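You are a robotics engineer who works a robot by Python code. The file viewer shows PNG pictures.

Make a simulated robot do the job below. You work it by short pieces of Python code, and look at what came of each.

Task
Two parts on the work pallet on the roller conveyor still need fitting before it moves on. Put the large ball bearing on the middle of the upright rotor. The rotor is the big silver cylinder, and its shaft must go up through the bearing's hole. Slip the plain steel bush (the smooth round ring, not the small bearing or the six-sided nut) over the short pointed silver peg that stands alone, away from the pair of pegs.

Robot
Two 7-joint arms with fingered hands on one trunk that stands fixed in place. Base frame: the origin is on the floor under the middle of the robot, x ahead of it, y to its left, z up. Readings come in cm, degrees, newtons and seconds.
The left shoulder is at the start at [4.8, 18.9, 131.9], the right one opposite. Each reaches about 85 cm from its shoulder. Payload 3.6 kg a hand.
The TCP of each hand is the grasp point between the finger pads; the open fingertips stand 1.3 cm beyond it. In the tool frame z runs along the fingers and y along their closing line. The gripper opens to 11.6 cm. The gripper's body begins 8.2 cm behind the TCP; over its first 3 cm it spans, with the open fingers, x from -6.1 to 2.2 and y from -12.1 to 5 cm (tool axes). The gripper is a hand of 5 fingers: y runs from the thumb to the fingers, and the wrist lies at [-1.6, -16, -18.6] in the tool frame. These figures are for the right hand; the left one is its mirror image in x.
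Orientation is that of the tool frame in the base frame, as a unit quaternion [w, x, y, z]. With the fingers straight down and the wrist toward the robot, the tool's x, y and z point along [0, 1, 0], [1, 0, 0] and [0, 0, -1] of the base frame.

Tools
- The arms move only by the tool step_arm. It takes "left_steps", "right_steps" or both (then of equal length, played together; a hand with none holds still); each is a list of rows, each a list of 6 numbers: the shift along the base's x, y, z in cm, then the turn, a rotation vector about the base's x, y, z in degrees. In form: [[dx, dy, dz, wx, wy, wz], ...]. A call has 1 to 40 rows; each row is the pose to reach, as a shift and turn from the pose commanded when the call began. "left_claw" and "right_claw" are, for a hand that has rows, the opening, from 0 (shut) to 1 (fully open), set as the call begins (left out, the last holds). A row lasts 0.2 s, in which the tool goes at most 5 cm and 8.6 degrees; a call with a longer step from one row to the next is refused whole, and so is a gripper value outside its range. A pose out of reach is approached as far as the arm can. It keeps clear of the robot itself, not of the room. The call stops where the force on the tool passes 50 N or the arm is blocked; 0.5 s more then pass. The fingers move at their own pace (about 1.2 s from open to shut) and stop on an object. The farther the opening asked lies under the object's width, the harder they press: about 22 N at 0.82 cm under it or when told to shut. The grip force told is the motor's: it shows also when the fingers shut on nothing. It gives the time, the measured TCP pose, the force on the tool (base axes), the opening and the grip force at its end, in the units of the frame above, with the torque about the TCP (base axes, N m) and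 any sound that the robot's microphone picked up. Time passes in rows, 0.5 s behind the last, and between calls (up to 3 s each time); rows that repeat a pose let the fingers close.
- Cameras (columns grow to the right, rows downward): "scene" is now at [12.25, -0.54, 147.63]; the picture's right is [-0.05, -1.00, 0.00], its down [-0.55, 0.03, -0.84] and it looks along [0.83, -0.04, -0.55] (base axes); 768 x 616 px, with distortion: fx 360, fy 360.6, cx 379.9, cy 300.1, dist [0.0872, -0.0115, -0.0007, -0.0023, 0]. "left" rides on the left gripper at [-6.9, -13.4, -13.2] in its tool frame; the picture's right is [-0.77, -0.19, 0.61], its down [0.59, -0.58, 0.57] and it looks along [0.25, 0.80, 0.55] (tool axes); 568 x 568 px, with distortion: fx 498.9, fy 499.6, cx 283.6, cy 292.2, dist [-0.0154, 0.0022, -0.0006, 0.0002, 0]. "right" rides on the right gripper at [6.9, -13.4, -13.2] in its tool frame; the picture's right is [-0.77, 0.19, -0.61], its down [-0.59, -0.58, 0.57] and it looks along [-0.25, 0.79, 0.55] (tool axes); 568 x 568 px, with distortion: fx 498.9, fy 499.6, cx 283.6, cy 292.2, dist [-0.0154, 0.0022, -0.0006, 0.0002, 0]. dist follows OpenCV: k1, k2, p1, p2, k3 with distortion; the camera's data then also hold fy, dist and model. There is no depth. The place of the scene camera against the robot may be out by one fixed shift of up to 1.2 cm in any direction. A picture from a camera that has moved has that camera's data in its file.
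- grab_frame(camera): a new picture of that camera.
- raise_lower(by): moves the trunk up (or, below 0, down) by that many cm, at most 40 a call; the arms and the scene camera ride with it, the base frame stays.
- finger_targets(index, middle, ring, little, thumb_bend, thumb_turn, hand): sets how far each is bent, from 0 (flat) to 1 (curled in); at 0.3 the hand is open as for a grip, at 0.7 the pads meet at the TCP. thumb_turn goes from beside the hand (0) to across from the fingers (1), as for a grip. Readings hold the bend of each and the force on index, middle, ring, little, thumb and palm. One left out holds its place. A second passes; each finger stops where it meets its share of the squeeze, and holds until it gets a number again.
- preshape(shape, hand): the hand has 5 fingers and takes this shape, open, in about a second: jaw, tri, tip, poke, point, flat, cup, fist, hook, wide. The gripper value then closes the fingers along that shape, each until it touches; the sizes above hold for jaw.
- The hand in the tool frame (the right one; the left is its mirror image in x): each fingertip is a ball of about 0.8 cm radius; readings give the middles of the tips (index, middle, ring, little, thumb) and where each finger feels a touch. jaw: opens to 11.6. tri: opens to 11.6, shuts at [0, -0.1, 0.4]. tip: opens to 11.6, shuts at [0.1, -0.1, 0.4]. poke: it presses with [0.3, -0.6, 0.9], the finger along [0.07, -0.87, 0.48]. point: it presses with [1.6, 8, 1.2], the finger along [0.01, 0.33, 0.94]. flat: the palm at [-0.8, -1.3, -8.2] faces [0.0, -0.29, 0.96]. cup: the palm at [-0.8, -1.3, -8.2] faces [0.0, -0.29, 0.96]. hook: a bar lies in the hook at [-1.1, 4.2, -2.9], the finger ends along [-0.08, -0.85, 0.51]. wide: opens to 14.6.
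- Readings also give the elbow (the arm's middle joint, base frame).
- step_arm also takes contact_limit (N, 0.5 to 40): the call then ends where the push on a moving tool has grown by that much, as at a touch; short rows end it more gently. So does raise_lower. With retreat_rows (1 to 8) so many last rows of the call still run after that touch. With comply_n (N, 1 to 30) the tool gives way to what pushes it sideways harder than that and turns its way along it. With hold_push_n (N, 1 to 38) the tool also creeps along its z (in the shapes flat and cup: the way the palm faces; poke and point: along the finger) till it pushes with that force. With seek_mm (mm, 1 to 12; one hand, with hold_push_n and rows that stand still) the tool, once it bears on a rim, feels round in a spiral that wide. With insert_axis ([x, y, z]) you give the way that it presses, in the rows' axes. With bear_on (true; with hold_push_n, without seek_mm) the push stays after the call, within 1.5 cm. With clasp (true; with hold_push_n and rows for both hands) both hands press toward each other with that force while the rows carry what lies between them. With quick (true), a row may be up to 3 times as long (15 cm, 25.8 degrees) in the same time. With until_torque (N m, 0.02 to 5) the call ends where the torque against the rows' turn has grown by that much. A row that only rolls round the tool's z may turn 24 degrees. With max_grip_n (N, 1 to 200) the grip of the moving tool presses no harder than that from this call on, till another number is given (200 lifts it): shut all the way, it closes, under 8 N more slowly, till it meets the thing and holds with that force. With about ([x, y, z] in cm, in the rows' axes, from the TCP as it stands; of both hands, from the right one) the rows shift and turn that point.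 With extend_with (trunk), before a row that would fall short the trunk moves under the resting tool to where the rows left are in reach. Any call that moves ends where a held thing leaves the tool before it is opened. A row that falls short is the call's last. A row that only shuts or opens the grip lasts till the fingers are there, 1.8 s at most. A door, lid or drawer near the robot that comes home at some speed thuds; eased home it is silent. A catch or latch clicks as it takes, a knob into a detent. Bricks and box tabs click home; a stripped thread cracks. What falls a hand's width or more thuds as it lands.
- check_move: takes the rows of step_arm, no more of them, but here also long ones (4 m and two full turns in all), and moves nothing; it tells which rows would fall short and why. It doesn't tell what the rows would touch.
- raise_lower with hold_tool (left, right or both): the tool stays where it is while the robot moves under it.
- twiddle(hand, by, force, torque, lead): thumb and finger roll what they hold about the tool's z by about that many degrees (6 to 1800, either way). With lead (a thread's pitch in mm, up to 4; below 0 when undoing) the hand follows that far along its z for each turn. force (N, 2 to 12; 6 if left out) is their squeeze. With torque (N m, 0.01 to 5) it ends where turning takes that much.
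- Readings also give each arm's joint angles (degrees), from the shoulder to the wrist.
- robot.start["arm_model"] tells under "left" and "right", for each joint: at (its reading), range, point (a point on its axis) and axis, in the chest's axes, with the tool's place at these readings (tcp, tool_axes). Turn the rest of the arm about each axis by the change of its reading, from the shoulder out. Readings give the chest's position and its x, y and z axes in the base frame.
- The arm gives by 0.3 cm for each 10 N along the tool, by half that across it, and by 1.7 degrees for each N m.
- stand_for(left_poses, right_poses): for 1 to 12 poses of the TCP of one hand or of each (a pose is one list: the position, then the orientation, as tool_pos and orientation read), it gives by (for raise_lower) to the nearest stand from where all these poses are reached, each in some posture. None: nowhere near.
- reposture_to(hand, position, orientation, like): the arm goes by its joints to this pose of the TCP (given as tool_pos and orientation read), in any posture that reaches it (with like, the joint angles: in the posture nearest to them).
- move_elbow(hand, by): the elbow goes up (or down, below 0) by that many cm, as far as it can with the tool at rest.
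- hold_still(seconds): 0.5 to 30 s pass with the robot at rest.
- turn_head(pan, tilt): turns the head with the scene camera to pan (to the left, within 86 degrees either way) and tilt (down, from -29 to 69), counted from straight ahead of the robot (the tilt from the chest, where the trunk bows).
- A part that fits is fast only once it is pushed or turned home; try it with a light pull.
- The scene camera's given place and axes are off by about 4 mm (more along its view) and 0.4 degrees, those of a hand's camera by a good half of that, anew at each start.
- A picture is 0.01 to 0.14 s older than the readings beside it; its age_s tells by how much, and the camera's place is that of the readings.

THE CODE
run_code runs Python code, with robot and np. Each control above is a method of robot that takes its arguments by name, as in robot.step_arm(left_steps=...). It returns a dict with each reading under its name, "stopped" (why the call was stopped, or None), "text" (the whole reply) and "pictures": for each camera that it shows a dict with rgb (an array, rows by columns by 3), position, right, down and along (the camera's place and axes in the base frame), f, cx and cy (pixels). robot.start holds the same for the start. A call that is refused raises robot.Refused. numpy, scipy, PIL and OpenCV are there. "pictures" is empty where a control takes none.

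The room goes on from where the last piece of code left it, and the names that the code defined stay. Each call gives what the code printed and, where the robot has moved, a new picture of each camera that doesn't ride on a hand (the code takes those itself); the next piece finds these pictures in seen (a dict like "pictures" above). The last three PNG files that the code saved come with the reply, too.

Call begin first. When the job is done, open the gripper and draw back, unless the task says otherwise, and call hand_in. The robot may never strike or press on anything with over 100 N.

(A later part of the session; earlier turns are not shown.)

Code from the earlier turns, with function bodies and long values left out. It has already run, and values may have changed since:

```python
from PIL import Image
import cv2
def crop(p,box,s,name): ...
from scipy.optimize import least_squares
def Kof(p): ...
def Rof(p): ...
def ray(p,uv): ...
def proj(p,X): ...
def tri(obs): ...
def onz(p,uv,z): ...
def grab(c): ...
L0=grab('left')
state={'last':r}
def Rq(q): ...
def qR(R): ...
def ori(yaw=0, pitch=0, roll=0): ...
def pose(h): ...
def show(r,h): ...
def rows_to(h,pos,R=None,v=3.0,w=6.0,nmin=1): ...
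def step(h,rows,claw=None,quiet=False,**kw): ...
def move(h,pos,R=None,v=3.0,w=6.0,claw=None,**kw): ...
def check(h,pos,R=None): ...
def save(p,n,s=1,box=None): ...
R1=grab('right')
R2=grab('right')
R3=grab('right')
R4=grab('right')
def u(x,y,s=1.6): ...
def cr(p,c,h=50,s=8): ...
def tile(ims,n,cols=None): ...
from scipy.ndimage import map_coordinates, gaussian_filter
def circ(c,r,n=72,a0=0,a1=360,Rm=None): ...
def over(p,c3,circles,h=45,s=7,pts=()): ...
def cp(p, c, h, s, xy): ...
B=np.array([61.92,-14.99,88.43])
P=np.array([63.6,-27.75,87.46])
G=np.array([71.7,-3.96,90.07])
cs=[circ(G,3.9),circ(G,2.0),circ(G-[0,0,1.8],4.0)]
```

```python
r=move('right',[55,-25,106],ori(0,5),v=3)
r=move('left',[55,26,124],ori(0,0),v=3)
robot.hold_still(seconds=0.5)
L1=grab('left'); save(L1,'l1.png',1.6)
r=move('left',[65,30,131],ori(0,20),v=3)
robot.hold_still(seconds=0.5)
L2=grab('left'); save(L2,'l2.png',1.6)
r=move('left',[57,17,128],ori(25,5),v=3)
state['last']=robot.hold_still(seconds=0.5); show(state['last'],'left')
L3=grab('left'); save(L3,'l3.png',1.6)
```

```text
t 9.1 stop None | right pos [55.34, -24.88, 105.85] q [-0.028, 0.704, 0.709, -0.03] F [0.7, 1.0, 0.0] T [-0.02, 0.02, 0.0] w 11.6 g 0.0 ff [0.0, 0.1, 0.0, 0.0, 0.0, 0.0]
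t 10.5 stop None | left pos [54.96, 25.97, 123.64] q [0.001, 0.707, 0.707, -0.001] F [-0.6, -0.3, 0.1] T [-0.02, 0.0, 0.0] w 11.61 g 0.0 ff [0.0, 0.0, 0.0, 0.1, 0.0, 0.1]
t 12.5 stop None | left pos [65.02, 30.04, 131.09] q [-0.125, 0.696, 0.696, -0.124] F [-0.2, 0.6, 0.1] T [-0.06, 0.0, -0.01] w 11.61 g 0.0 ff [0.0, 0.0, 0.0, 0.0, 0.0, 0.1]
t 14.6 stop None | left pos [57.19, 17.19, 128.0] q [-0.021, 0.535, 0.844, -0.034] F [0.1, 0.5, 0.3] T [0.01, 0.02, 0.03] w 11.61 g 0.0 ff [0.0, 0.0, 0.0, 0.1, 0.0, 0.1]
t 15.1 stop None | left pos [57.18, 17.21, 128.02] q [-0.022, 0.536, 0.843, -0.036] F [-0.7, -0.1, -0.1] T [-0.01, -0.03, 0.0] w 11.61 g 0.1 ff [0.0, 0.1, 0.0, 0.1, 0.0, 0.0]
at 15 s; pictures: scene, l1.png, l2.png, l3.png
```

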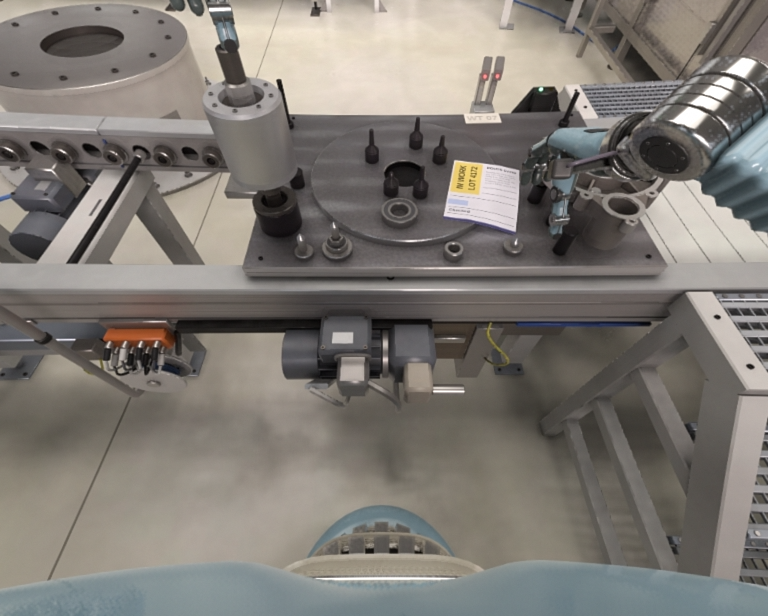

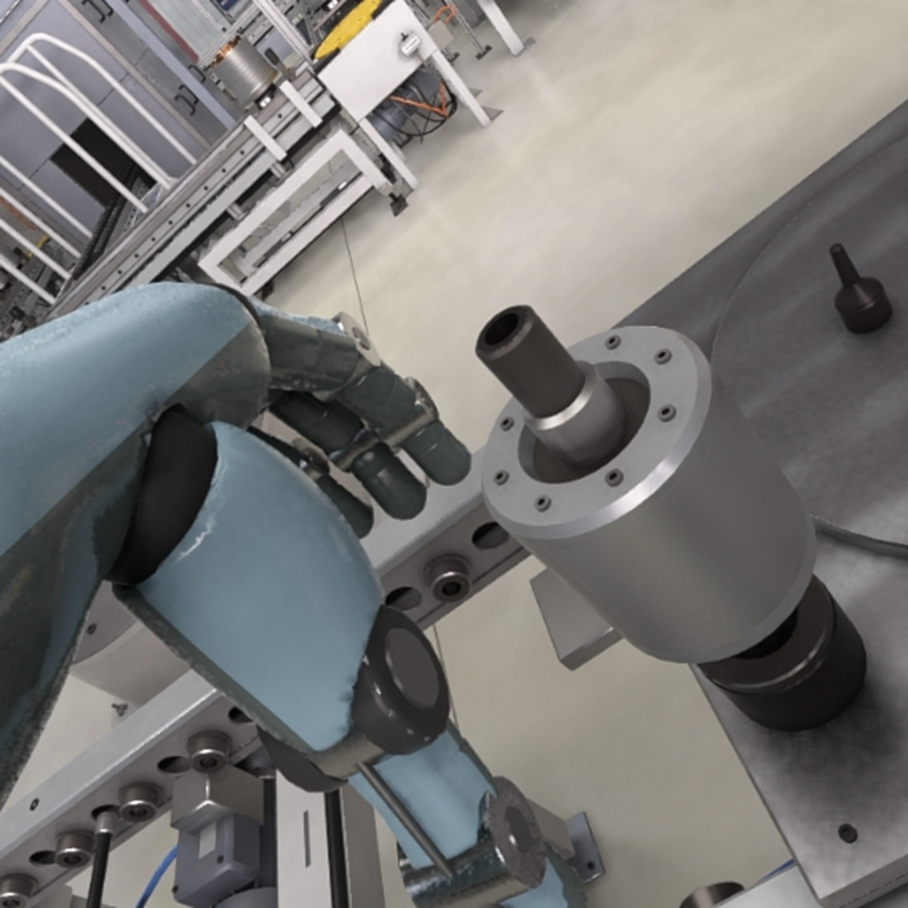

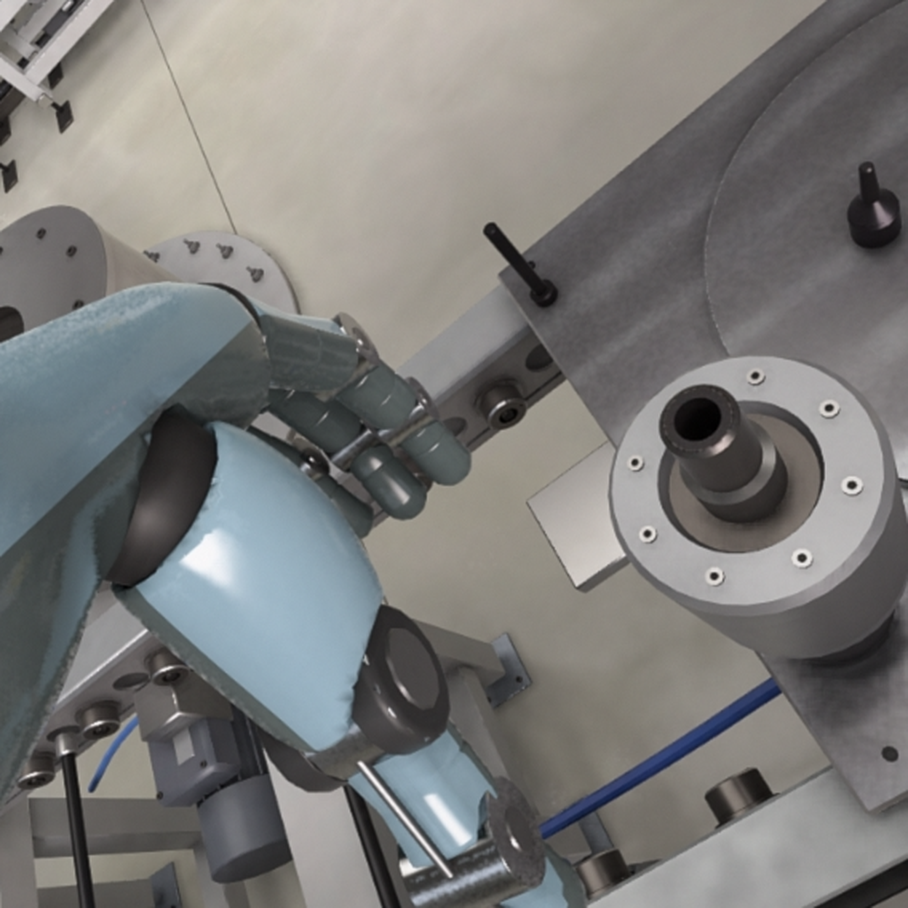

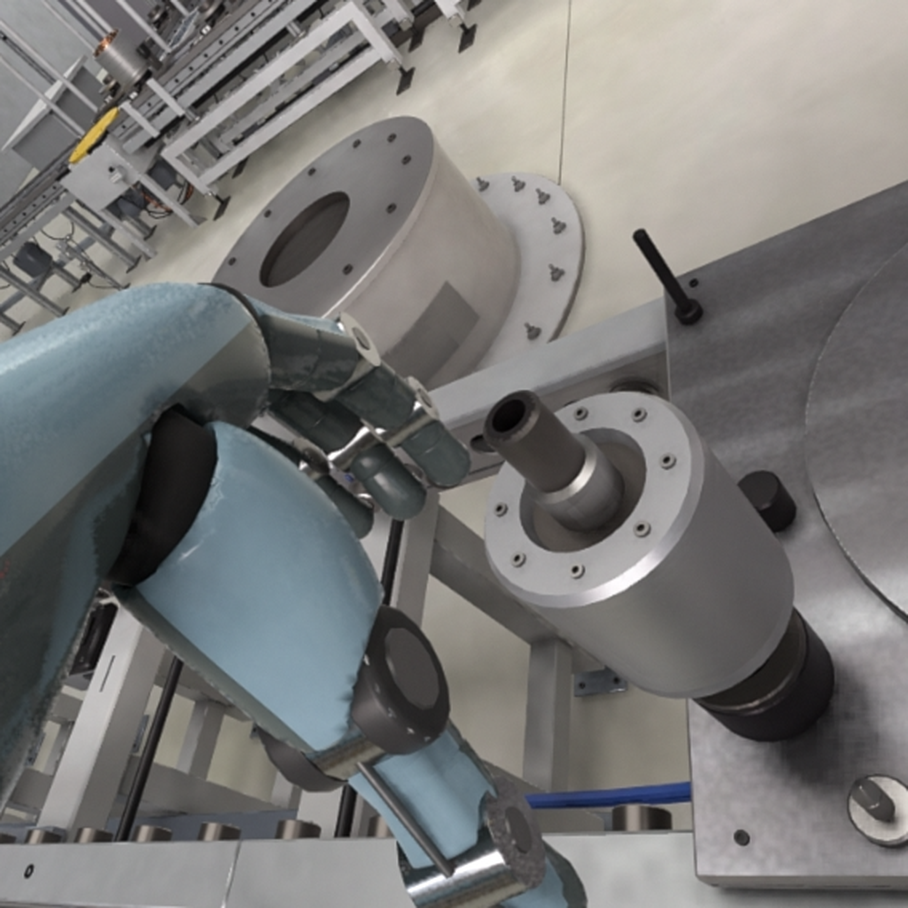

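```python
T,e=tri([(L1,u(502,330)),(L2,u(697,419)),(L3,u(510,415)),(L0,(376,331))]);print('top',T,e)
scr=[[(612,342),(756,376),(581,413)],[(662,355),(829,408),(639,414)],[(667,412),(851,485),(667,460)],[(614,477),(802,558),(642,528)],[(543,503),(714,576),(577,570)],[(501,477),(647,534),(518,560)],[(507,424),(635,462),(500,509)]]
SC=[]
for s_ in scr:
    X,e=tri([(p,u(*a)) for p,a in zip((L1,L2,L3),s_)]);print(X,e);SC.append(X)
SC=np.array(SC)
f=least_squares(lambda x:np.hypot(SC[:,0]-x[0],SC[:,1]-x[1])-x[2],[71,22,4]);print(f.x,f.fun)
C=np.array([T[0],T[1],0])
zt=SC[:,2].mean()
cs=[circ(T,1.5),circ(C+[0,0,T[2]-5],1.6),circ(C+[0,0,T[2]-5.5],2.0),circ(C+[0,0,zt-0.2],3.6),circ(C+[0,0,zt-0.2],6),circ(C+[0,0,zt-1.5],2.0)]
tile([over(p,C+[0,0,zt+2],cs,90,4) for p in (L1,L2,L3)],'a.png',2)
```

```text
top [ 71.61  22.43 119.89] [0.07, 0.06, 0.07, 0.06]
[ 72.89  19.7  116.35] [1.2, 0.65, 1.03]
[ 71.54  17.9  115.06] [1.07, 0.45, 1.47]
[ 69.87  18.61 112.96] [0.76, 1.28, 1.94]
[ 68.96  21.81 111.12] [1.08, 1.34, 1.76]
[ 69.38  25.52 111.11] [1.35, 0.43, 1.49]
[ 70.63  26.99 113.26] [0.87, 1.09, 1.9]
[ 72.19  25.72 115.43] [0.43, 1.67, 1.82]
[71.77 22.49  3.8 ] [-0.79  0.8   0.53 -0.91  0.06  0.84 -0.54]
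at 15 s; pictures: a.png
```

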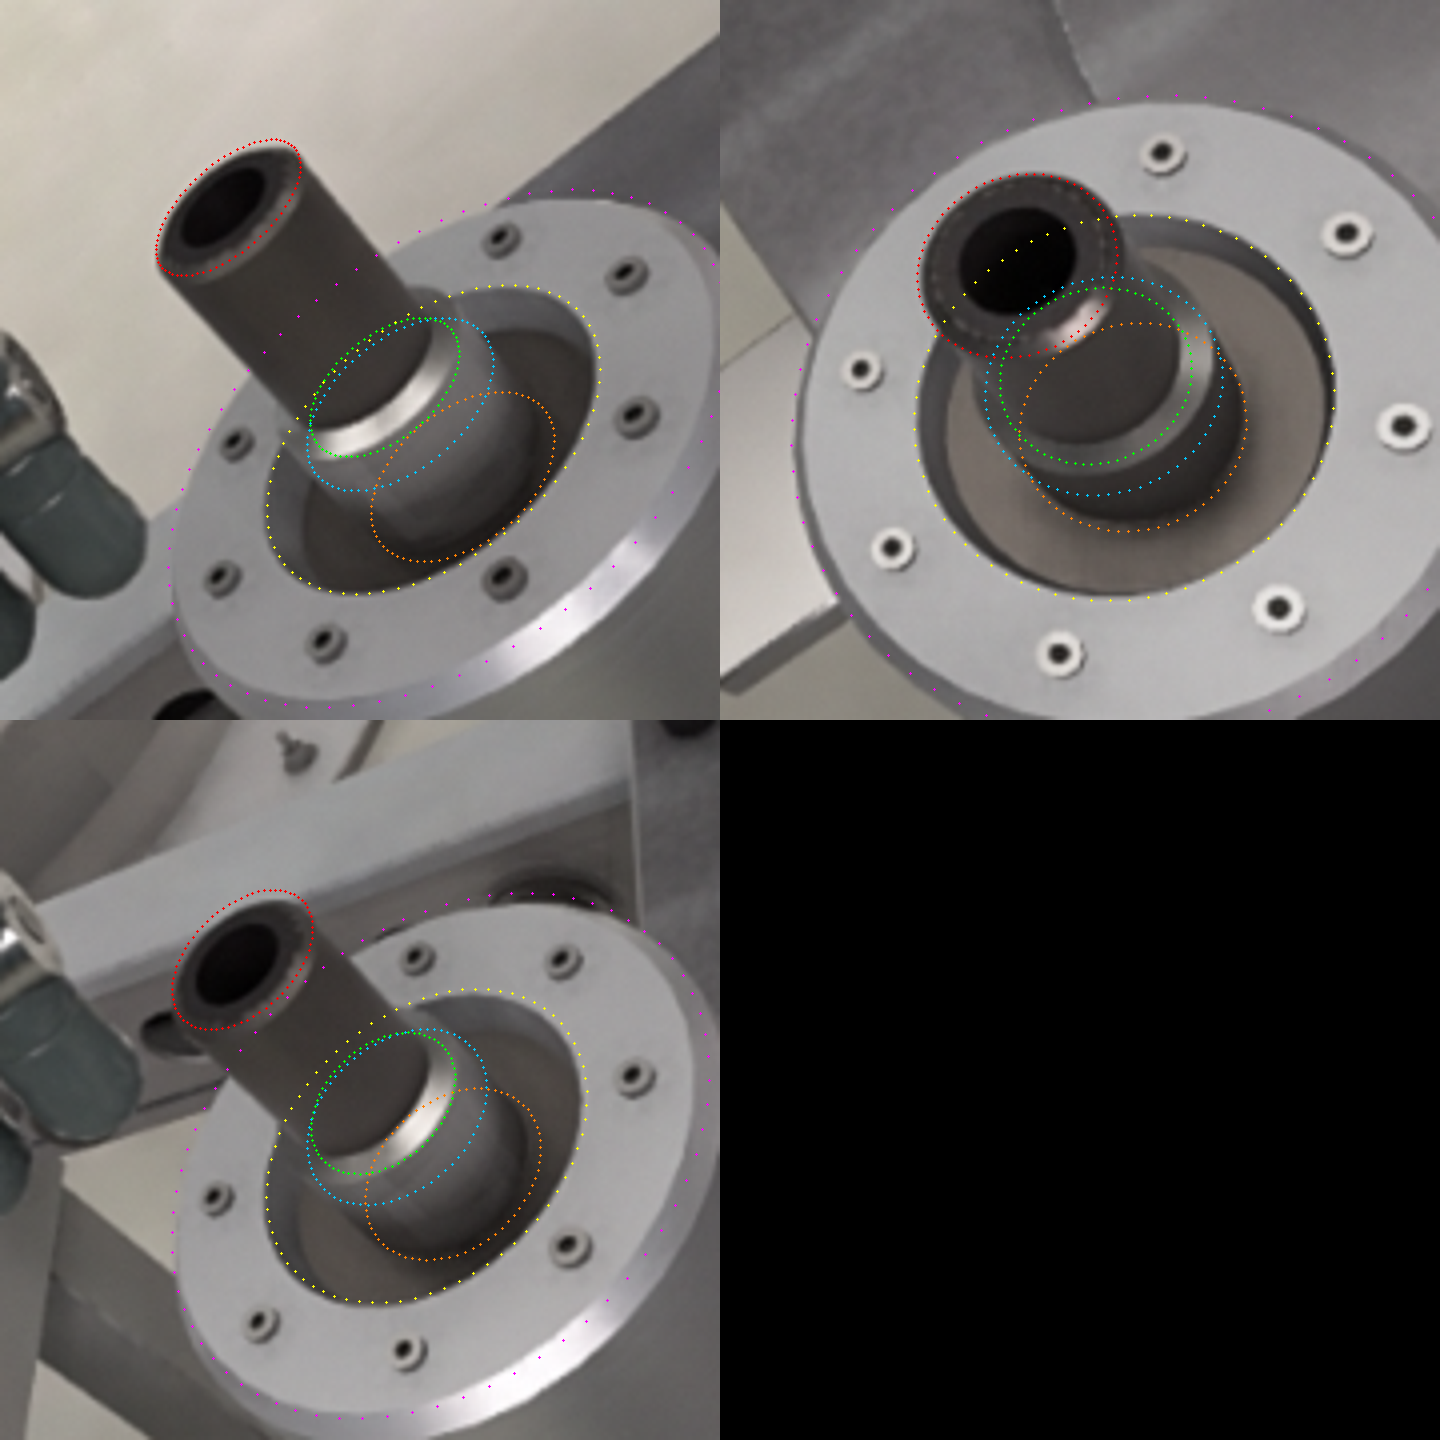

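```python
r=move('left',[54,12,128],ori(0,0),v=3)
r=robot.preshape(shape='tri',hand='left'); state['last']=r
print(r['left_fingertips'],r['left_bend'],r['left_gripper_width'])
for c in (0.8,0.68):
    r=step('left',[[0]*6]*4,claw=c,quiet=True); print(c,r['left_fingertips'],r['left_bend'],r['left_gripper_width'])
save(grab('left'),'l.png',1.6)
for yaw in (0,-10,-20,20):
    ps=[list(G)+qR(ori(yaw)),[71.6,22.4,124]+qR(ori(yaw)),[71.6,22.4,115]+qR(ori(yaw))]
    print('L',yaw,robot.stand_for(left_poses=[[float(a) for a in p] for p in ps])['text'])
for yaw in (0,45,70,90):
    ps=[list(G)+qR(ori(yaw)),[71.6,22.4,124]+qR(ori(40)),[71.6,22.4,115]+qR(ori(40))]
    print('R',yaw,robot.stand_for(right_poses=[[float(a) for a in p] for p in ps])['text'])
```

```text
t 16.6 stop None | left pos [53.77, 11.74, 128.1] q [0.0, 0.708, 0.706, 0.002] F [-0.4, -1.1, -1.0] T [-0.03, 0.04, 0.01] w 11.61 g 0.0 ff [0.0, 0.0, 0.0, 0.0, 0.0, 0.0]
[[-0.95, 6.56, 0.5], [0.95, 6.64, 0.51], [2.62, -2.59, -4.63], [3.68, -2.91, -5.43], [-0.08, -6.71, 0.36]] [0.3, 0.3, 0.92, 0.93, 0.36, 0.98] 10.65
0.8 [[-1.0, 5.44, 0.51], [0.95, 5.35, 0.47], [2.62, -2.74, -5.03], [3.62, -2.81, -5.96], [-0.04, -5.45, 0.38]] [0.38, 0.38, 0.95, 0.96, 0.38, 0.98] 9.21
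0.68 [[-0.88, 4.64, 0.54], [0.96, 4.7, 0.37], [2.54, -2.64, -5.03], [3.62, -2.81, -5.96], [-0.08, -4.8, 0.49]] [0.43, 0.43, 0.95, 0.96, 0.42, 0.99] 7.95
L 0 by: -10.0
L -10 by: -10.0
L -20 by: -10.0
L 20 by: -20.0
R 0 by: None
R 45 by: None
R 70 by: None
R 90 by: None
at 21 s; pictures: scene, l.png
```

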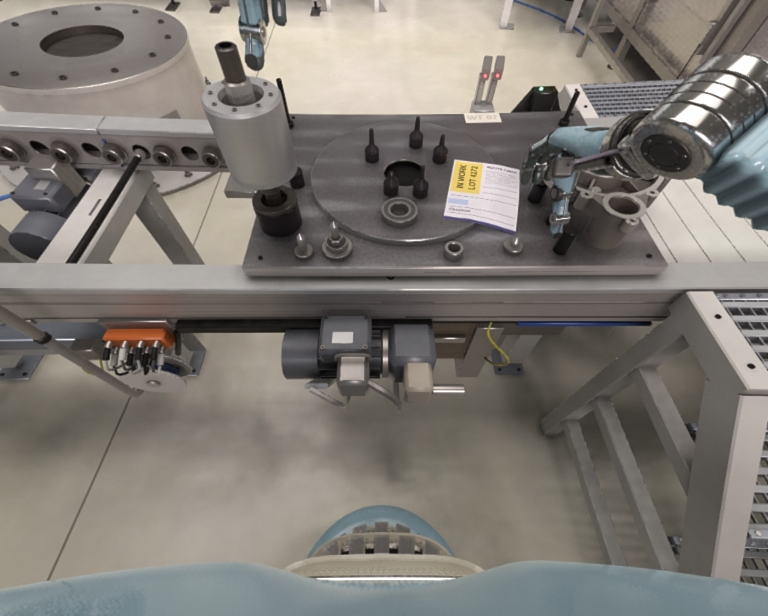

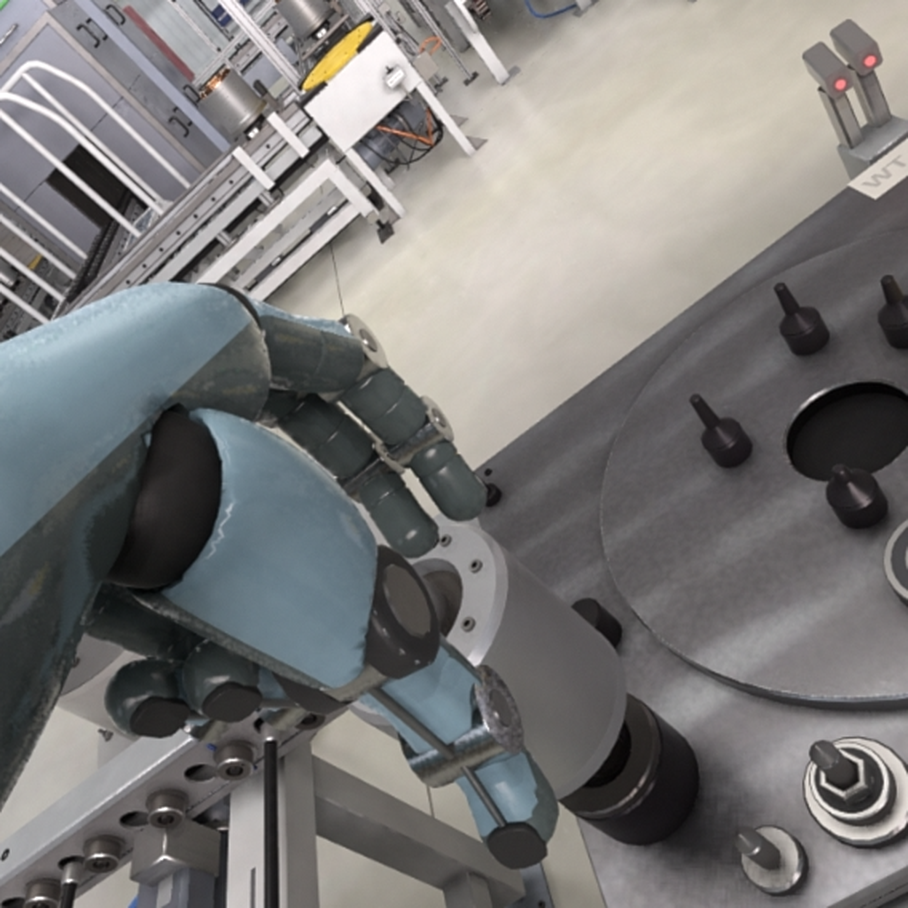

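```python
r=robot.preshape(shape='jaw',hand='left'); state['last']=r
r=move('right',[48,-30,126],ori(0,0),v=3)
r=move('left',[54,2,128],ori(0,0),v=3)
r=robot.raise_lower(by=-15); state['last']=r; print(r['text'])
check('left',[71.7,-4,104],ori(-10))
check('left',[71.7,-4,89.7],ori(-10))
check('left',[71.6,22.4,124],ori(-10))
```

```text
t 24.1 stop None | right pos [47.8, -30.12, 125.89] q [0.0, 0.707, 0.707, 0.001] F [1.4, -0.9, -0.3] T [0.03, 0.05, -0.01] w 11.6 g 0.1 ff [0.1, 0.0, 0.1, 0.0, 0.0, 0.0]
t 25.4 stop None | left pos [54.03, 2.17, 128.23] q [-0.001, 0.706, 0.708, 0.0] F [0.1, 0.5, -0.2] T [-0.04, -0.04, -0.02] w 11.52 g 0.0 ff [0.0, 0.1, 0.1, 0.1, 0.0, 0.1]
time_s: 27.8
left_tool_pos: [54.01, 2.14, 113.08]
left_orientation: [-0.002, 0.707, 0.708, -0.002]
left_force: [0.0, 0.2, -1.6]
left_ft_torque: [-0.02, -0.01, -0.03]
left_gripper_width: 11.52
left_grasp_force: 0.0
left_shape: jaw
left_bend: [0.3, 0.3, 0.3, 0.31, 0.3, 0.98]
left_finger forces: [0.0, 0.1, 0.0, 0.1, 0.0, 0.0]
left_fingertips: [[-0.76, 6.61, 0.42], [1.04, 6.62, 0.35], [2.82, 6.62, 0.03], [4.4, 6.55, -1.89], [0.04, -6.68, 0.37]]
left_joint angles: [84.4, 37.8, -35.9, 115.4, 46.5, -115.0, 67.9]
left_elbow: [37.5, 28.11, 115.98]
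right_tool_pos: [47.84, -30.22, 111.1]
right_orientation: [0.001, 0.707, 0.707, 0.0]
right_force: [0.4, -0.8, 0.5]
right_ft_torque: [-0.01, 0.01, 0.0]
right_gripper_width: 11.6
right_grasp_force: 0.0
right_shape: jaw
right_bend: [0.3, 0.3, 0.3, 0.3, 0.3, 0.98]
right_finger forces: [0.0, 0.1, 0.0, 0.1, 0.0, 0.0]
right_fingertips: [[0.97, 6.57, 0.56], [-0.96, 6.57, 0.5], [-2.82, 6.59, 0.0], [-4.43, 6.64, -1.96], [-0.01, -6.63, 0.43]]
right_joint angles: [25.2, 89.2, 13.3, 127.6, 74.9, -80.1, 44.9]
right_elbow: [13.01, -49.84, 116.84]
trunk travel left (down, up): [-35.0, 41.2]
chest position: [3.48, 0.08, 115.74]
chest axes: [[0.9934, -0.0001, -0.1149], [0.0001, 1.0, 0.0], [0.1149, 0.0, 0.9934]]
head pan, tilt: [0.1, 55.1]
every row is in reach
left fingertips at the last pose, as now bent (base frame): [[78.0, -6.0, 103.6], [78.3, -4.2, 103.6], [78.6, -2.5, 104.0], [78.9, -0.9, 105.9], [65.0, -2.9, 103.5]]
every row is in reach
left fingertips at the last pose, as now bent (base frame): [[78.0, -6.0, 89.3], [78.3, -4.2, 89.3], [78.6, -2.5, 89.7], [78.9, -0.9, 91.6], [65.0, -2.9, 89.2]]
every row is in reach
left fingertips at the last pose, as now bent (base frame): [[77.9, 20.4, 123.6], [78.2, 22.2, 123.6], [78.5, 23.9, 124.0], [78.8, 25.5, 125.9], [64.9, 23.5, 123.5]]
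at 28 s; pictures: scene
```

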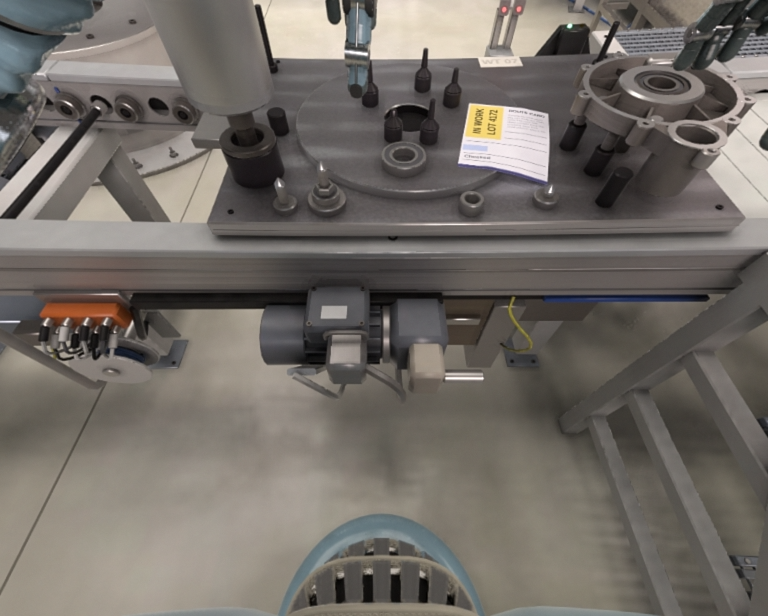

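```python
state['last']=robot.turn_head(pan=3,tilt=38)
def settle(h,t=0.5,q=False):
    r=robot.hold_still(seconds=t); state['last']=r
    if not q: show(r,h)
    return r
r=move('left',[62,2,103],ori(0,0),v=2.5); r=settle('left'); print(r['left_elbow'],r['left_joint angles'])
L4=grab('left')
r=move('left',[70,0,102],ori(-10,10),v=2.5); r=settle('left'); print(r['left_elbow'],r['left_joint angles'])
L5=grab('left')
r=move('left',[71,-4,100],ori(-10,0),v=2.5); r=settle('left'); print(r['left_elbow'],r['left_joint angles'])
L6=grab('left')
save(L6,'l.png',1.6)
cs=[circ(G,3.9),circ(G,2.0),circ(G-[0,0,1.8],4.0)]
tile([over(p,G,cs,85,4) for p in (L4,L5,L6)],'c.png',2)
```

```text
t 30.6 stop None | left pos [61.89, 1.95, 103.17] q [-0.003, 0.708, 0.706, 0.0] F [0.5, 0.5, -0.6] T [-0.01, 0.02, 0.03] w 11.52 g 0.2 ff [0.0, 0.1, 0.0, 0.0, 0.0, 0.0]
t 31.1 stop None | left pos [61.89, 1.94, 103.18] q [-0.002, 0.708, 0.706, 0.0] F [-0.5, -0.7, -1.7] T [0.0, 0.01, 0.04] w 11.52 g 0.1 ff [0.0, 0.1, 0.0, 0.1, 0.1, 0.0]
[36.9, 29.41, 112.45] [78.7, 39.6, -49.3, 104.1, 38.3, -93.6, 66.7]
t 32.3 stop None | left pos [69.98, 0.29, 101.79] q [-0.068, 0.763, 0.64, -0.06] F [-0.1, 0.1, 0.6] T [0.01, -0.05, -0.01] w 11.52 g 0.1 ff [0.1, 0.0, 0.0, 0.1, 0.1, 0.0]
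t 32.8 stop None | left pos [69.99, 0.32, 101.79] q [-0.067, 0.763, 0.64, -0.059] F [-0.1, 0.7, 0.3] T [-0.01, 0.01, 0.0] w 11.52 g 0.1 ff [0.1, 0.0, 0.0, 0.0, 0.0, 0.1]
[38.22, 23.94, 114.34] [85.4, 30.7, -47.9, 69.4, 50.9, -79.1, 39.6]
t 33.7 stop None | left pos [71.18, -4.13, 99.95] q [0.0, 0.765, 0.644, 0.002] F [1.1, 0.0, -0.4] T [-0.01, 0.03, 0.0] w 11.52 g 0.1 ff [0.1, 0.1, 0.0, 0.1, 0.1, 0.0]
t 34.2 stop None | left pos [71.2, -4.3, 100.02] q [0.0, 0.765, 0.644, 0.001] F [0.3, 1.4, 1.3] T [0.0, -0.02, 0.0] w 11.52 g 0.0 ff [0.0, 0.0, 0.1, 0.1, 0.0, 0.0]
[38.29, 22.29, 112.41] [82.6, 27.4, -52.5, 73.7, 38.8, -71.2, 49.8]
at 34 s; pictures: scene, l.png, c.png
```

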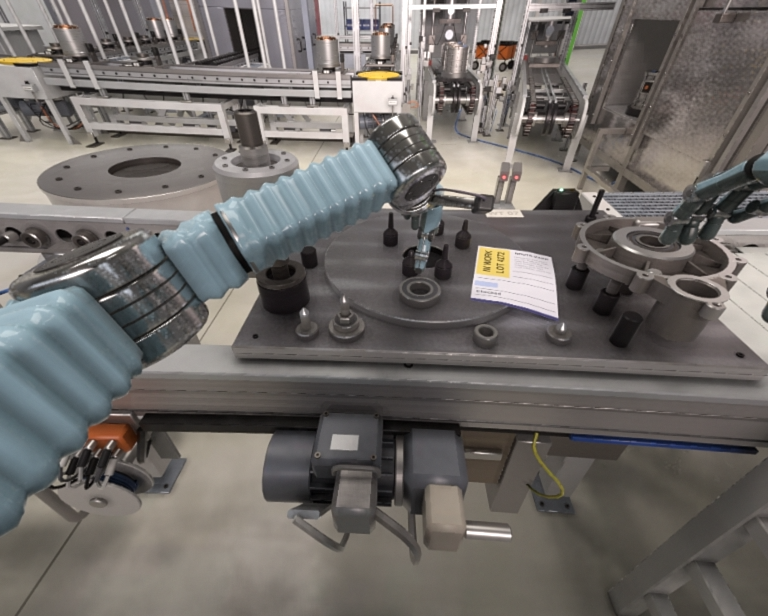

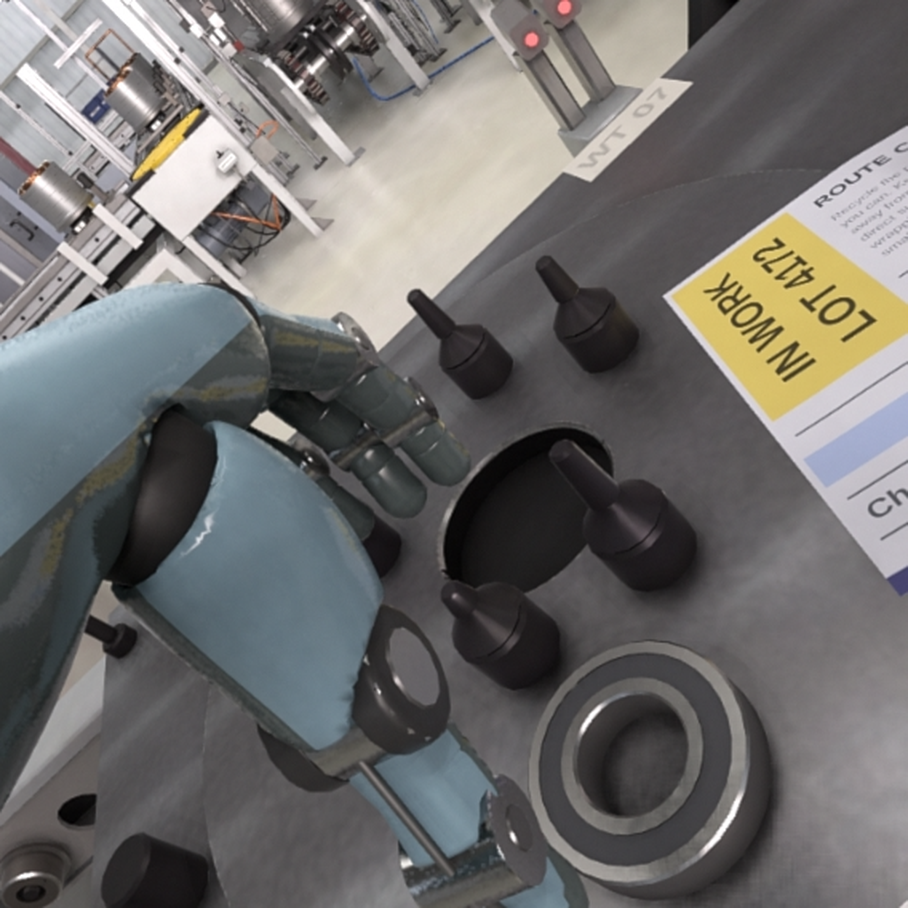

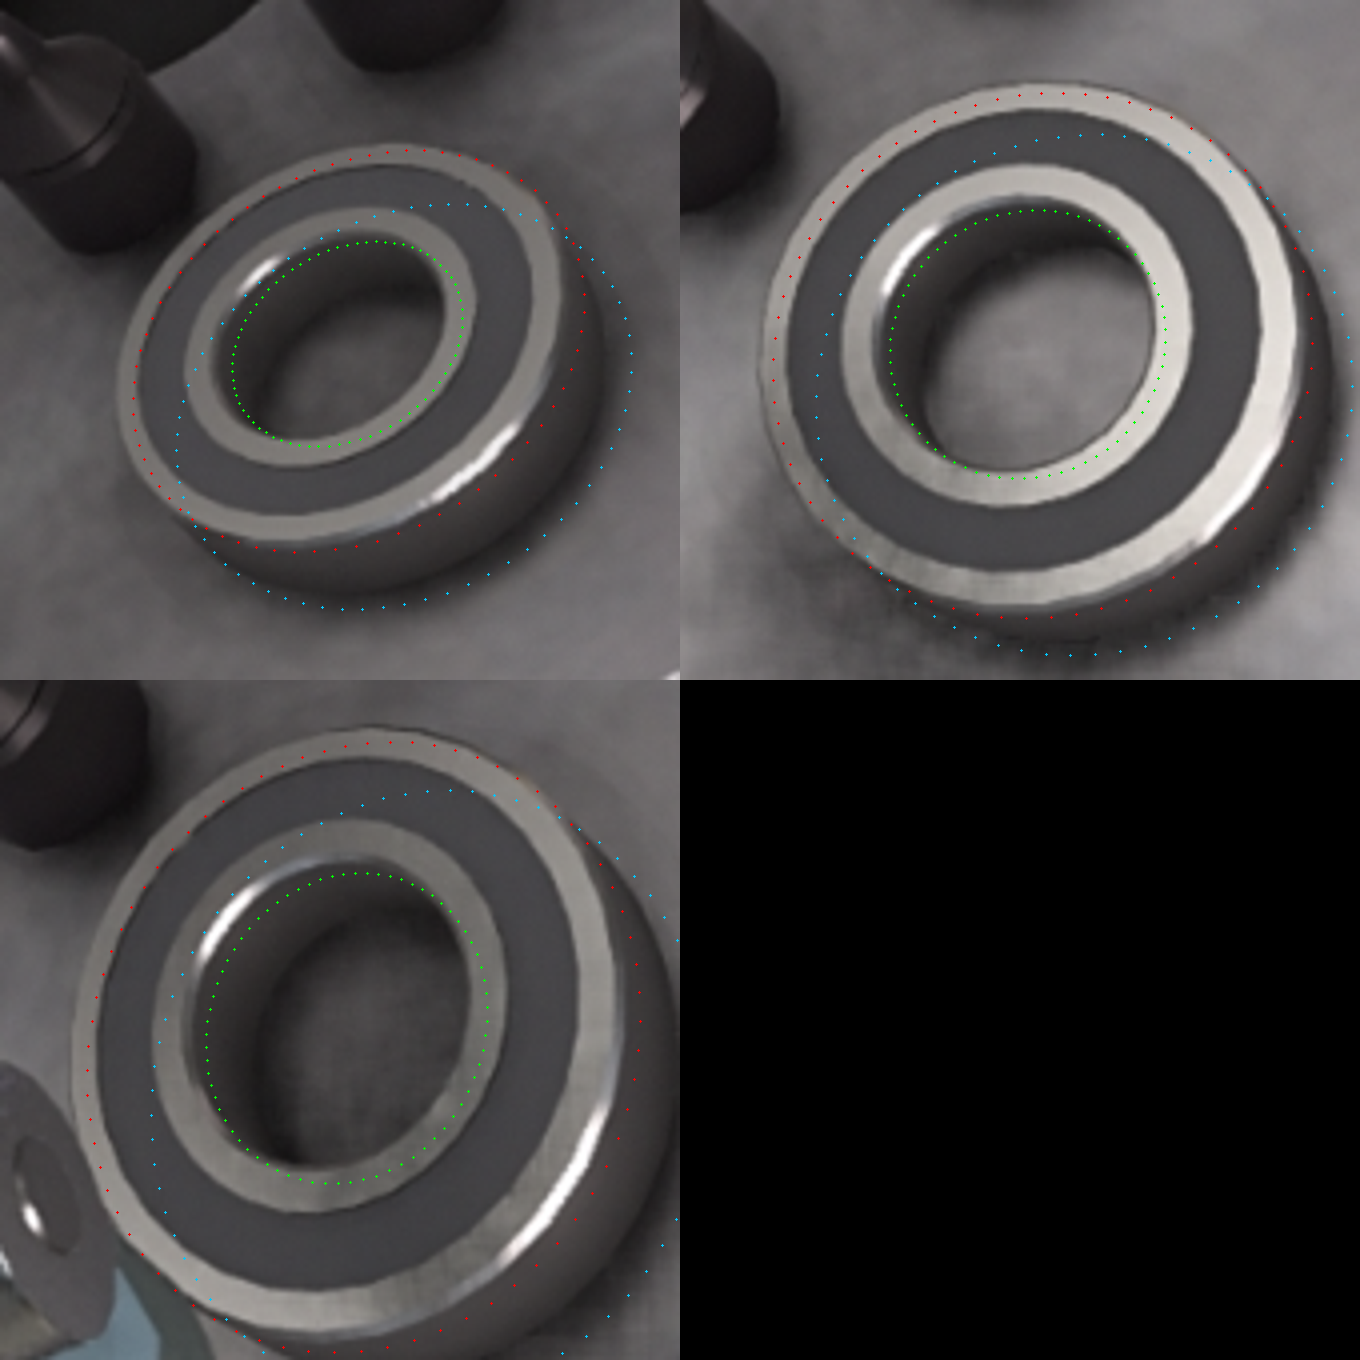

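```python
def gray(p): return gaussian_filter(p['rgb'].astype(float).mean(2),0.7)
def edges(p,c,r,pol,w=0.25,Rm=None,a0=0,a1=360,n=90,thr=1.5):
    # pol +1: brighter outward
    g=gray(p); out=[]
    ds=np.linspace(-w,w,41)
    Q=np.array([proj(p,circ(c,r+d,n,a0,a1,Rm)) for d in ds])
    I=map_coordinates(g,[Q[...,1],Q[...,0]],order=3,mode='nearest')
    L=np.linalg.norm(Q[-1]-Q[0],axis=1)/40
    D=pol*np.gradient(I,axis=0)/L
    for j in range(n):
        k=np.argmax(D[:,j])
        if 0<k<40 and D[k,j]>thr and (Q[k,j]>2).all() and (Q[k,j]<p['rgb'].shape[0]-3).all():
            a,b,c_=D[k-1:k+2,j]; o=0.5*(a-c_)/(a-2*b+c_)
            out.append(Q[k,j]+o*(Q[k+1,j]-Q[k-1,j])/2)
    return np.array(out)
def rays(p,uv):
    x=cv2.undistortPoints(np.array(uv,float).reshape(-1,1,2),Kof(p),np.array(p['dist'],float))[:,0]
    d=np.c_[x,np.ones(len(x))]@Rof(p); return np.array(p['position'],float),d
def radial(p,uv,c,Rm=None):
    o,d=rays(p,uv); nrm=np.array([0,0,1.]) if Rm is None else Rm.apply([0,0,1.])
    t=((np.array(c)-o)@nrm)/(d@nrm); return np.linalg.norm(o+d*t[:,None]-c,axis=1)
def fitG(ps,c0,rs=(2.5,3.45),pols=(-1,1)):
    c=np.array(c0,float); rs=list(rs)
    for it in range(4):
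        E=[[edges(p,c,r_,pl,w=0.35 if it<2 else 0.2) for r_,pl in zip(rs,pols)] for p in ps]
        def res(x): return np.concatenate([radial(p,e,x[:3])-x[3+k] for p,Ee in zip(ps,E) for k,e in enumerate(Ee) if len(e)])
        f=least_squares(res,np.r_[c,rs],loss='soft_l1',f_scale=0.02); c=f.x[:3]; rs=list(f.x[3:])
    return c,rs,np.median(abs(f.fun)),E
GL,rs,e,EL=fitG([L4,L5,L6],G+[0.2,0.2,0]);print(GL,rs,e)
GR,rs,e,ER=fitG([R2,R3,R4],G);print(GR,rs,e)
for p,Ee in zip([L4,L5,L6,R2,R3,R4],EL+ER):
    def res(x): return np.concatenate([radial(p,e,[x[0],x[1],90.07])-x[2+k] for k,e in enumerate(Ee)])
    f=least_squares(res,[71.7,-4,2.5,3.45],loss='soft_l1',f_scale=0.02); print(np.round(f.x,3).tolist(),round(np.median(abs(f.fun)),3),p['age_s'])
```

```text
[71.84 -3.9  90.39] [np.float64(2.5296250247273817), np.float64(3.435303792784987)] 0.02830391221714912
[71.9  -4.04 90.1 ] [np.float64(2.5395319674918784), np.float64(3.4514796971449924)] 0.02431755136552316
[72.116, -3.782, 2.558, 3.478] 0.006 0.041
[71.982, -3.921, 2.567, 3.476] 0.005 0.043
[72.081, -3.848, 2.564, 3.483] 0.004 0.045
[71.983, -4.045, 2.543, 3.47] 0.007 0.019
[71.796, -4.032, 2.543, 3.459] 0.006 0.021
[71.929, -4.037, 2.543, 3.447] 0.005 0.039
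at 34 s; pictures: none, as the robot has not moved
```

```python
def ft(h,**k):
    r=robot.finger_targets(hand=h,**k); state['last']=r; show(r,h); print(r[h+'_bend'],r[h+'_fingertips']); return r
r=ft('left',index=0.37,middle=0.37,ring=0.43,little=0.43,thumb_bend=0.36)
G=np.array([71.87,-3.93,90.25])
r=move('left',[G[0],G[1],96],ori(-12,0),v=1.5); r=settle('left')
L7=grab('left')
pl,e=tri([(L6,u(452,590)),(R4,u(289,305)),(R3,u(325,85))]);print(pl,e)
pr,e=tri([(L6,u(561,448)),(R4,u(425,384)),(R3,u(458,164))]);print(pr,e)
cs=[circ([pl[0],pl[1],88.35],1.85),circ([pl[0],pl[1],90.8],1.85),circ([pr[0],pr[1],88.35],1.85),circ([pr[0],pr[1],90.8],1.85)]
tile([over(L6,[79,-5,90],cs,110,4),over(L7,[75,-4,92],cs,146,3)],'a.png')
```

```text
t 35.4 stop None | left pos [71.21, -4.3, 100.02] q [0.0, 0.765, 0.644, 0.001] F [0.0, 0.0, -0.3] T [0.01, -0.03, 0.02] w 9.86 g 0.0 ff [0.0, 0.1, 0.0, 0.0, 0.1, 0.1]
[0.37, 0.37, 0.41, 0.2, 0.31, 0.98] [[-0.94, 5.6, 0.37], [1.04, 5.66, 0.53], [2.85, 5.0, -0.01], [4.83, 7.4, -2.7], [-0.03, -5.71, 0.63]]
t 36.6 stop None | left pos [71.72, -3.74, 95.79] q [-0.003, 0.777, 0.629, 0.0] F [0.2, 0.0, 0.0] T [-0.01, -0.04, 0.05] w 9.85 g 0.0 ff [0.0, 0.0, 0.0, 0.1, 0.1, 0.0]
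t 37.1 stop None | left pos [71.73, -3.74, 95.8] q [-0.003, 0.777, 0.629, 0.0] F [-0.2, 0.1, -1.1] T [-0.03, 0.01, -0.04] w 9.92 g 0.1 ff [0.1, 0.0, 0.0, 0.0, 0.1, 0.0]
[80.06 -2.2  93.26] [0.15, 0.08, 0.07]
[79.34 -8.99 95.3 ] [0.15, 0.06, 0.1]
at 37 s; pictures: scene, a.png
```

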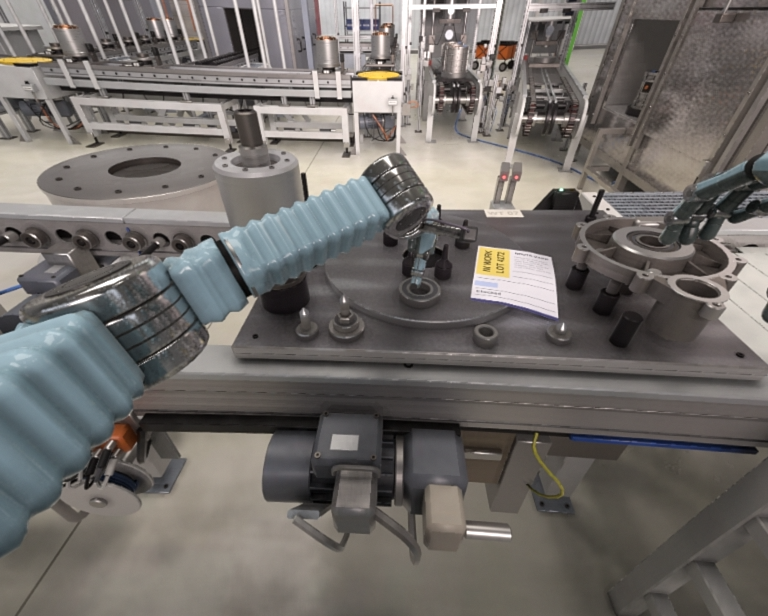

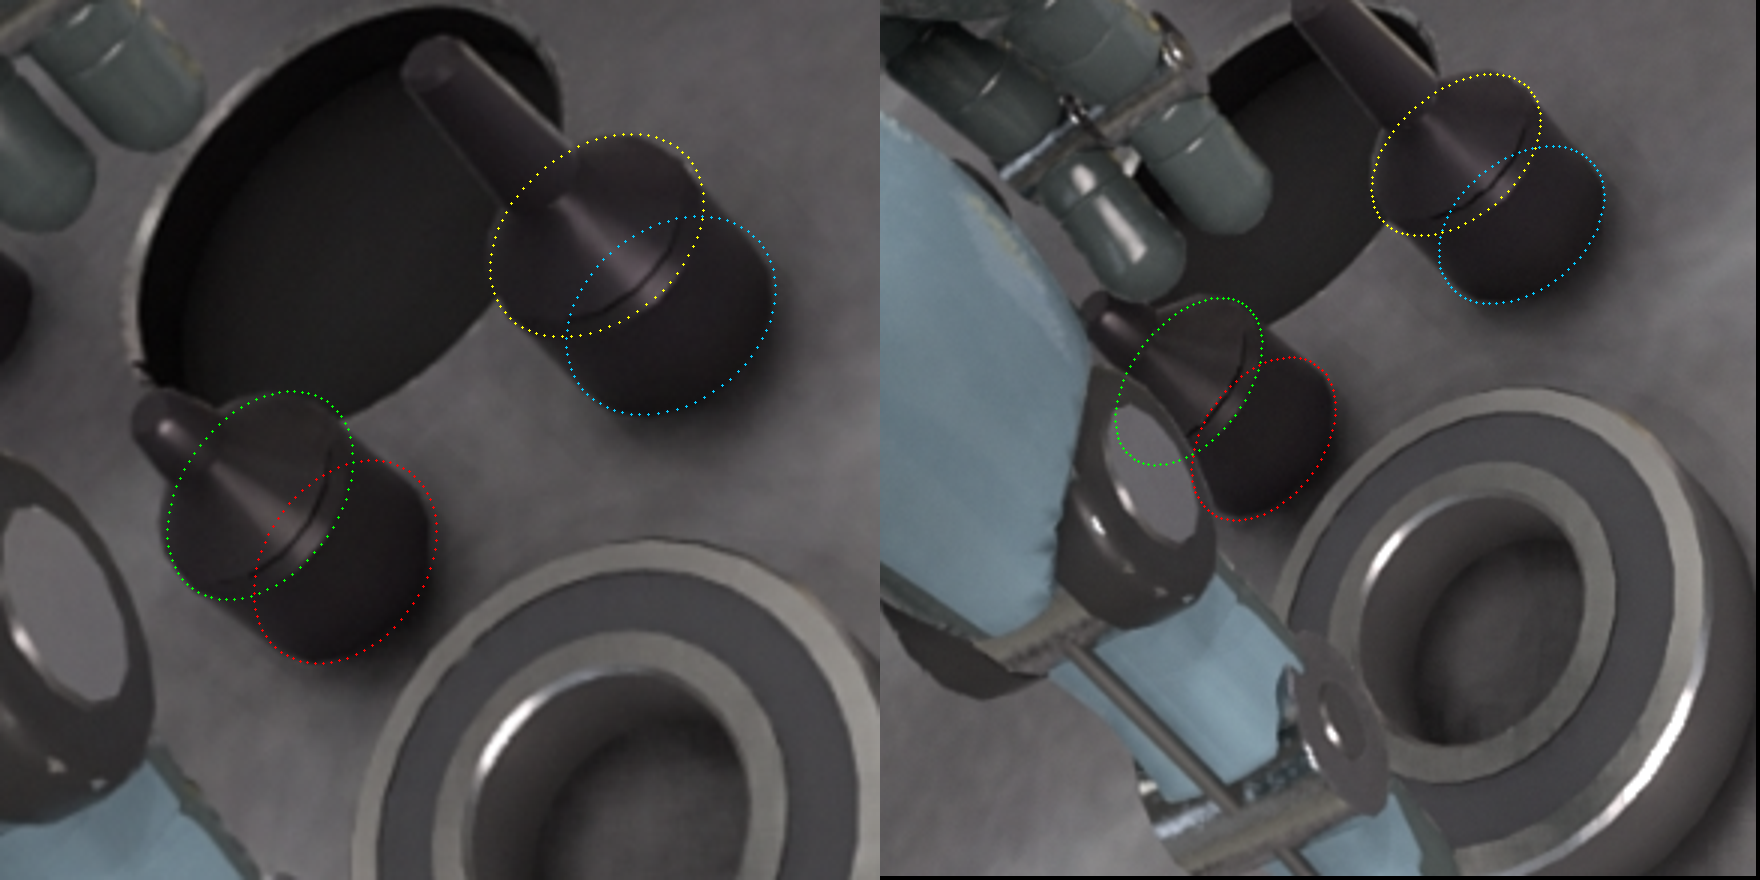

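```python
print(state['last']['left_fingertips'],state['last']['left_bend'])
r=ft('left',index=0.385,middle=0.385,ring=0.45,little=0.6,thumb_bend=0.37)
r=settle('left'); print(r['left_fingertips'],r['left_bend'])
```

```text
[[-0.94, 5.6, 0.37], [1.04, 5.66, 0.53], [2.82, 4.78, 0.05], [4.7, 6.7, -2.27], [-0.12, -5.83, 0.59]] [0.37, 0.37, 0.43, 0.3, 0.37, 0.98]
t 38.4 stop None | left pos [71.73, -3.74, 95.8] q [-0.003, 0.777, 0.629, 0.0] F [-0.6, 0.2, 0.1] T [-0.01, -0.04, 0.0] w 9.63 g 0.0 ff [0.0, 0.0, 0.0, 0.0, 0.0, 0.1]
[0.38, 0.38, 0.45, 0.41, 0.37, 0.98] [[-0.89, 5.4, 0.35], [0.98, 5.37, 0.53], [2.81, 4.52, 0.03], [4.88, 5.27, -1.52], [-0.12, -5.75, 0.53]]
t 38.9 stop None | left pos [71.73, -3.74, 95.81] q [-0.003, 0.777, 0.629, 0.0] F [0.1, 0.0, 0.0] T [0.01, -0.01, 0.01] w 9.63 g 0.1 ff [0.1, 0.0, 0.0, 0.0, 0.1, 0.0]
[[-0.89, 5.4, 0.35], [0.98, 5.37, 0.53], [2.81, 4.52, 0.03], [4.68, 4.61, -1.45], [-0.12, -5.75, 0.53]] [0.38, 0.38, 0.45, 0.45, 0.37, 0.98]
at 39 s; pictures: scene
```

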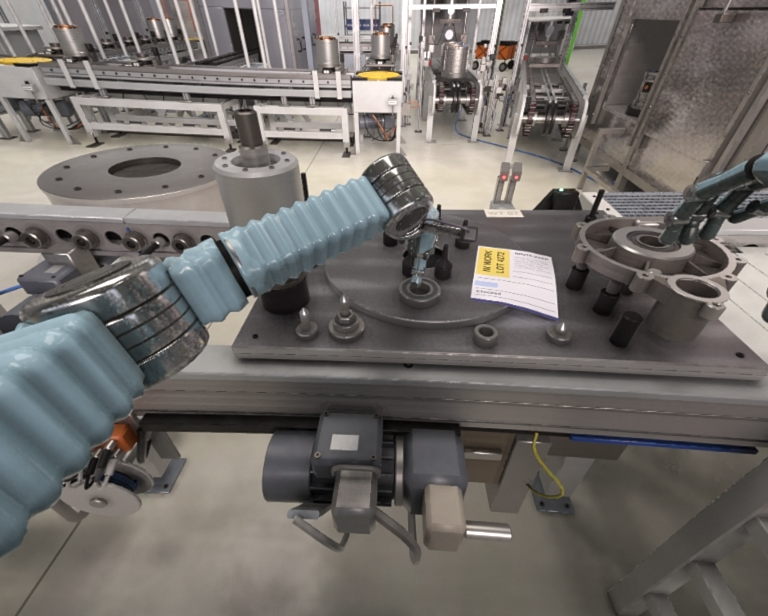

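```python
r=ft('left',little=0.5)
r=settle('left',1.0); print(r['left_fingertips'],r['left_bend'])
r=move('left',[71.75,-3.92,93.0],ori(-12,0),v=0.8,contact_limit=4); r=settle('left')
r=move('left',[71.75,-3.92,90.5],ori(-12,0),v=0.4,contact_limit=3); r=settle('left')
print(r['left_fingertips'])
L8=grab('left'); save(L8,'l.png',1.6)
```

```text
t 39.9 stop None | left pos [71.73, -3.74, 95.81] q [-0.003, 0.777, 0.629, 0.0] F [0.6, 0.7, -0.9] T [-0.02, 0.02, -0.01] w 9.63 g 0.0 ff [0.0, 0.0, 0.0, 0.1, 0.1, 0.0]
[0.38, 0.38, 0.45, 0.49, 0.37, 0.98] [[-0.89, 5.4, 0.35], [0.98, 5.37, 0.53], [2.81, 4.52, 0.03], [4.39, 4.08, -1.49], [-0.12, -5.75, 0.53]]
t 40.9 stop None | left pos [71.73, -3.74, 95.81] q [-0.003, 0.777, 0.629, 0.0] F [0.0, -0.9, -0.2] T [-0.01, -0.01, -0.02] w 9.63 g 0.0 ff [0.0, 0.0, 0.1, 0.0, 0.0, 0.0]
[[-0.89, 5.4, 0.35], [0.98, 5.37, 0.53], [2.81, 4.52, 0.03], [4.39, 4.08, -1.49], [-0.12, -5.75, 0.53]] [0.38, 0.38, 0.45, 0.5, 0.37, 0.98]
t 42.5 stop None | left pos [71.9, -4.08, 93.28] q [0.003, 0.778, 0.628, 0.001] F [0.3, -0.1, -0.2] T [0.03, 0.01, 0.0] w 9.63 g 0.0 ff [0.0, 0.1, 0.1, 0.1, 0.1, 0.0]
t 43.1 stop None | left pos [71.89, -4.09, 93.25] q [0.003, 0.778, 0.628, 0.001] F [0.2, 0.4, -0.1] T [0.04, -0.02, -0.02] w 9.63 g 0.0 ff [0.0, 0.0, 0.1, 0.0, 0.0, 0.0]
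t 45.1 stop None | left pos [71.7, -3.93, 90.36] q [0.002, 0.778, 0.628, 0.0] F [-0.9, 0.2, 1.3] T [0.0, -0.14, 0.02] w 9.62 g 0.9 ff [0.1, 0.1, 1.7, 0.0, 0.0, 0.1]
t 45.6 stop None | left pos [71.69, -3.94, 90.39] q [0.002, 0.777, 0.629, 0.0] F [-1.5, 0.1, 1.3] T [0.02, -0.14, 0.07] w 9.62 g 0.7 ff [0.0, 0.1, 2.2, 0.1, 0.0, 0.0]
[[-0.89, 5.4, 0.35], [0.98, 5.37, 0.53], [2.81, 4.52, 0.03], [4.39, 4.08, -1.49], [-0.12, -5.75, 0.53]]
at 46 s; pictures: scene, l.png
```

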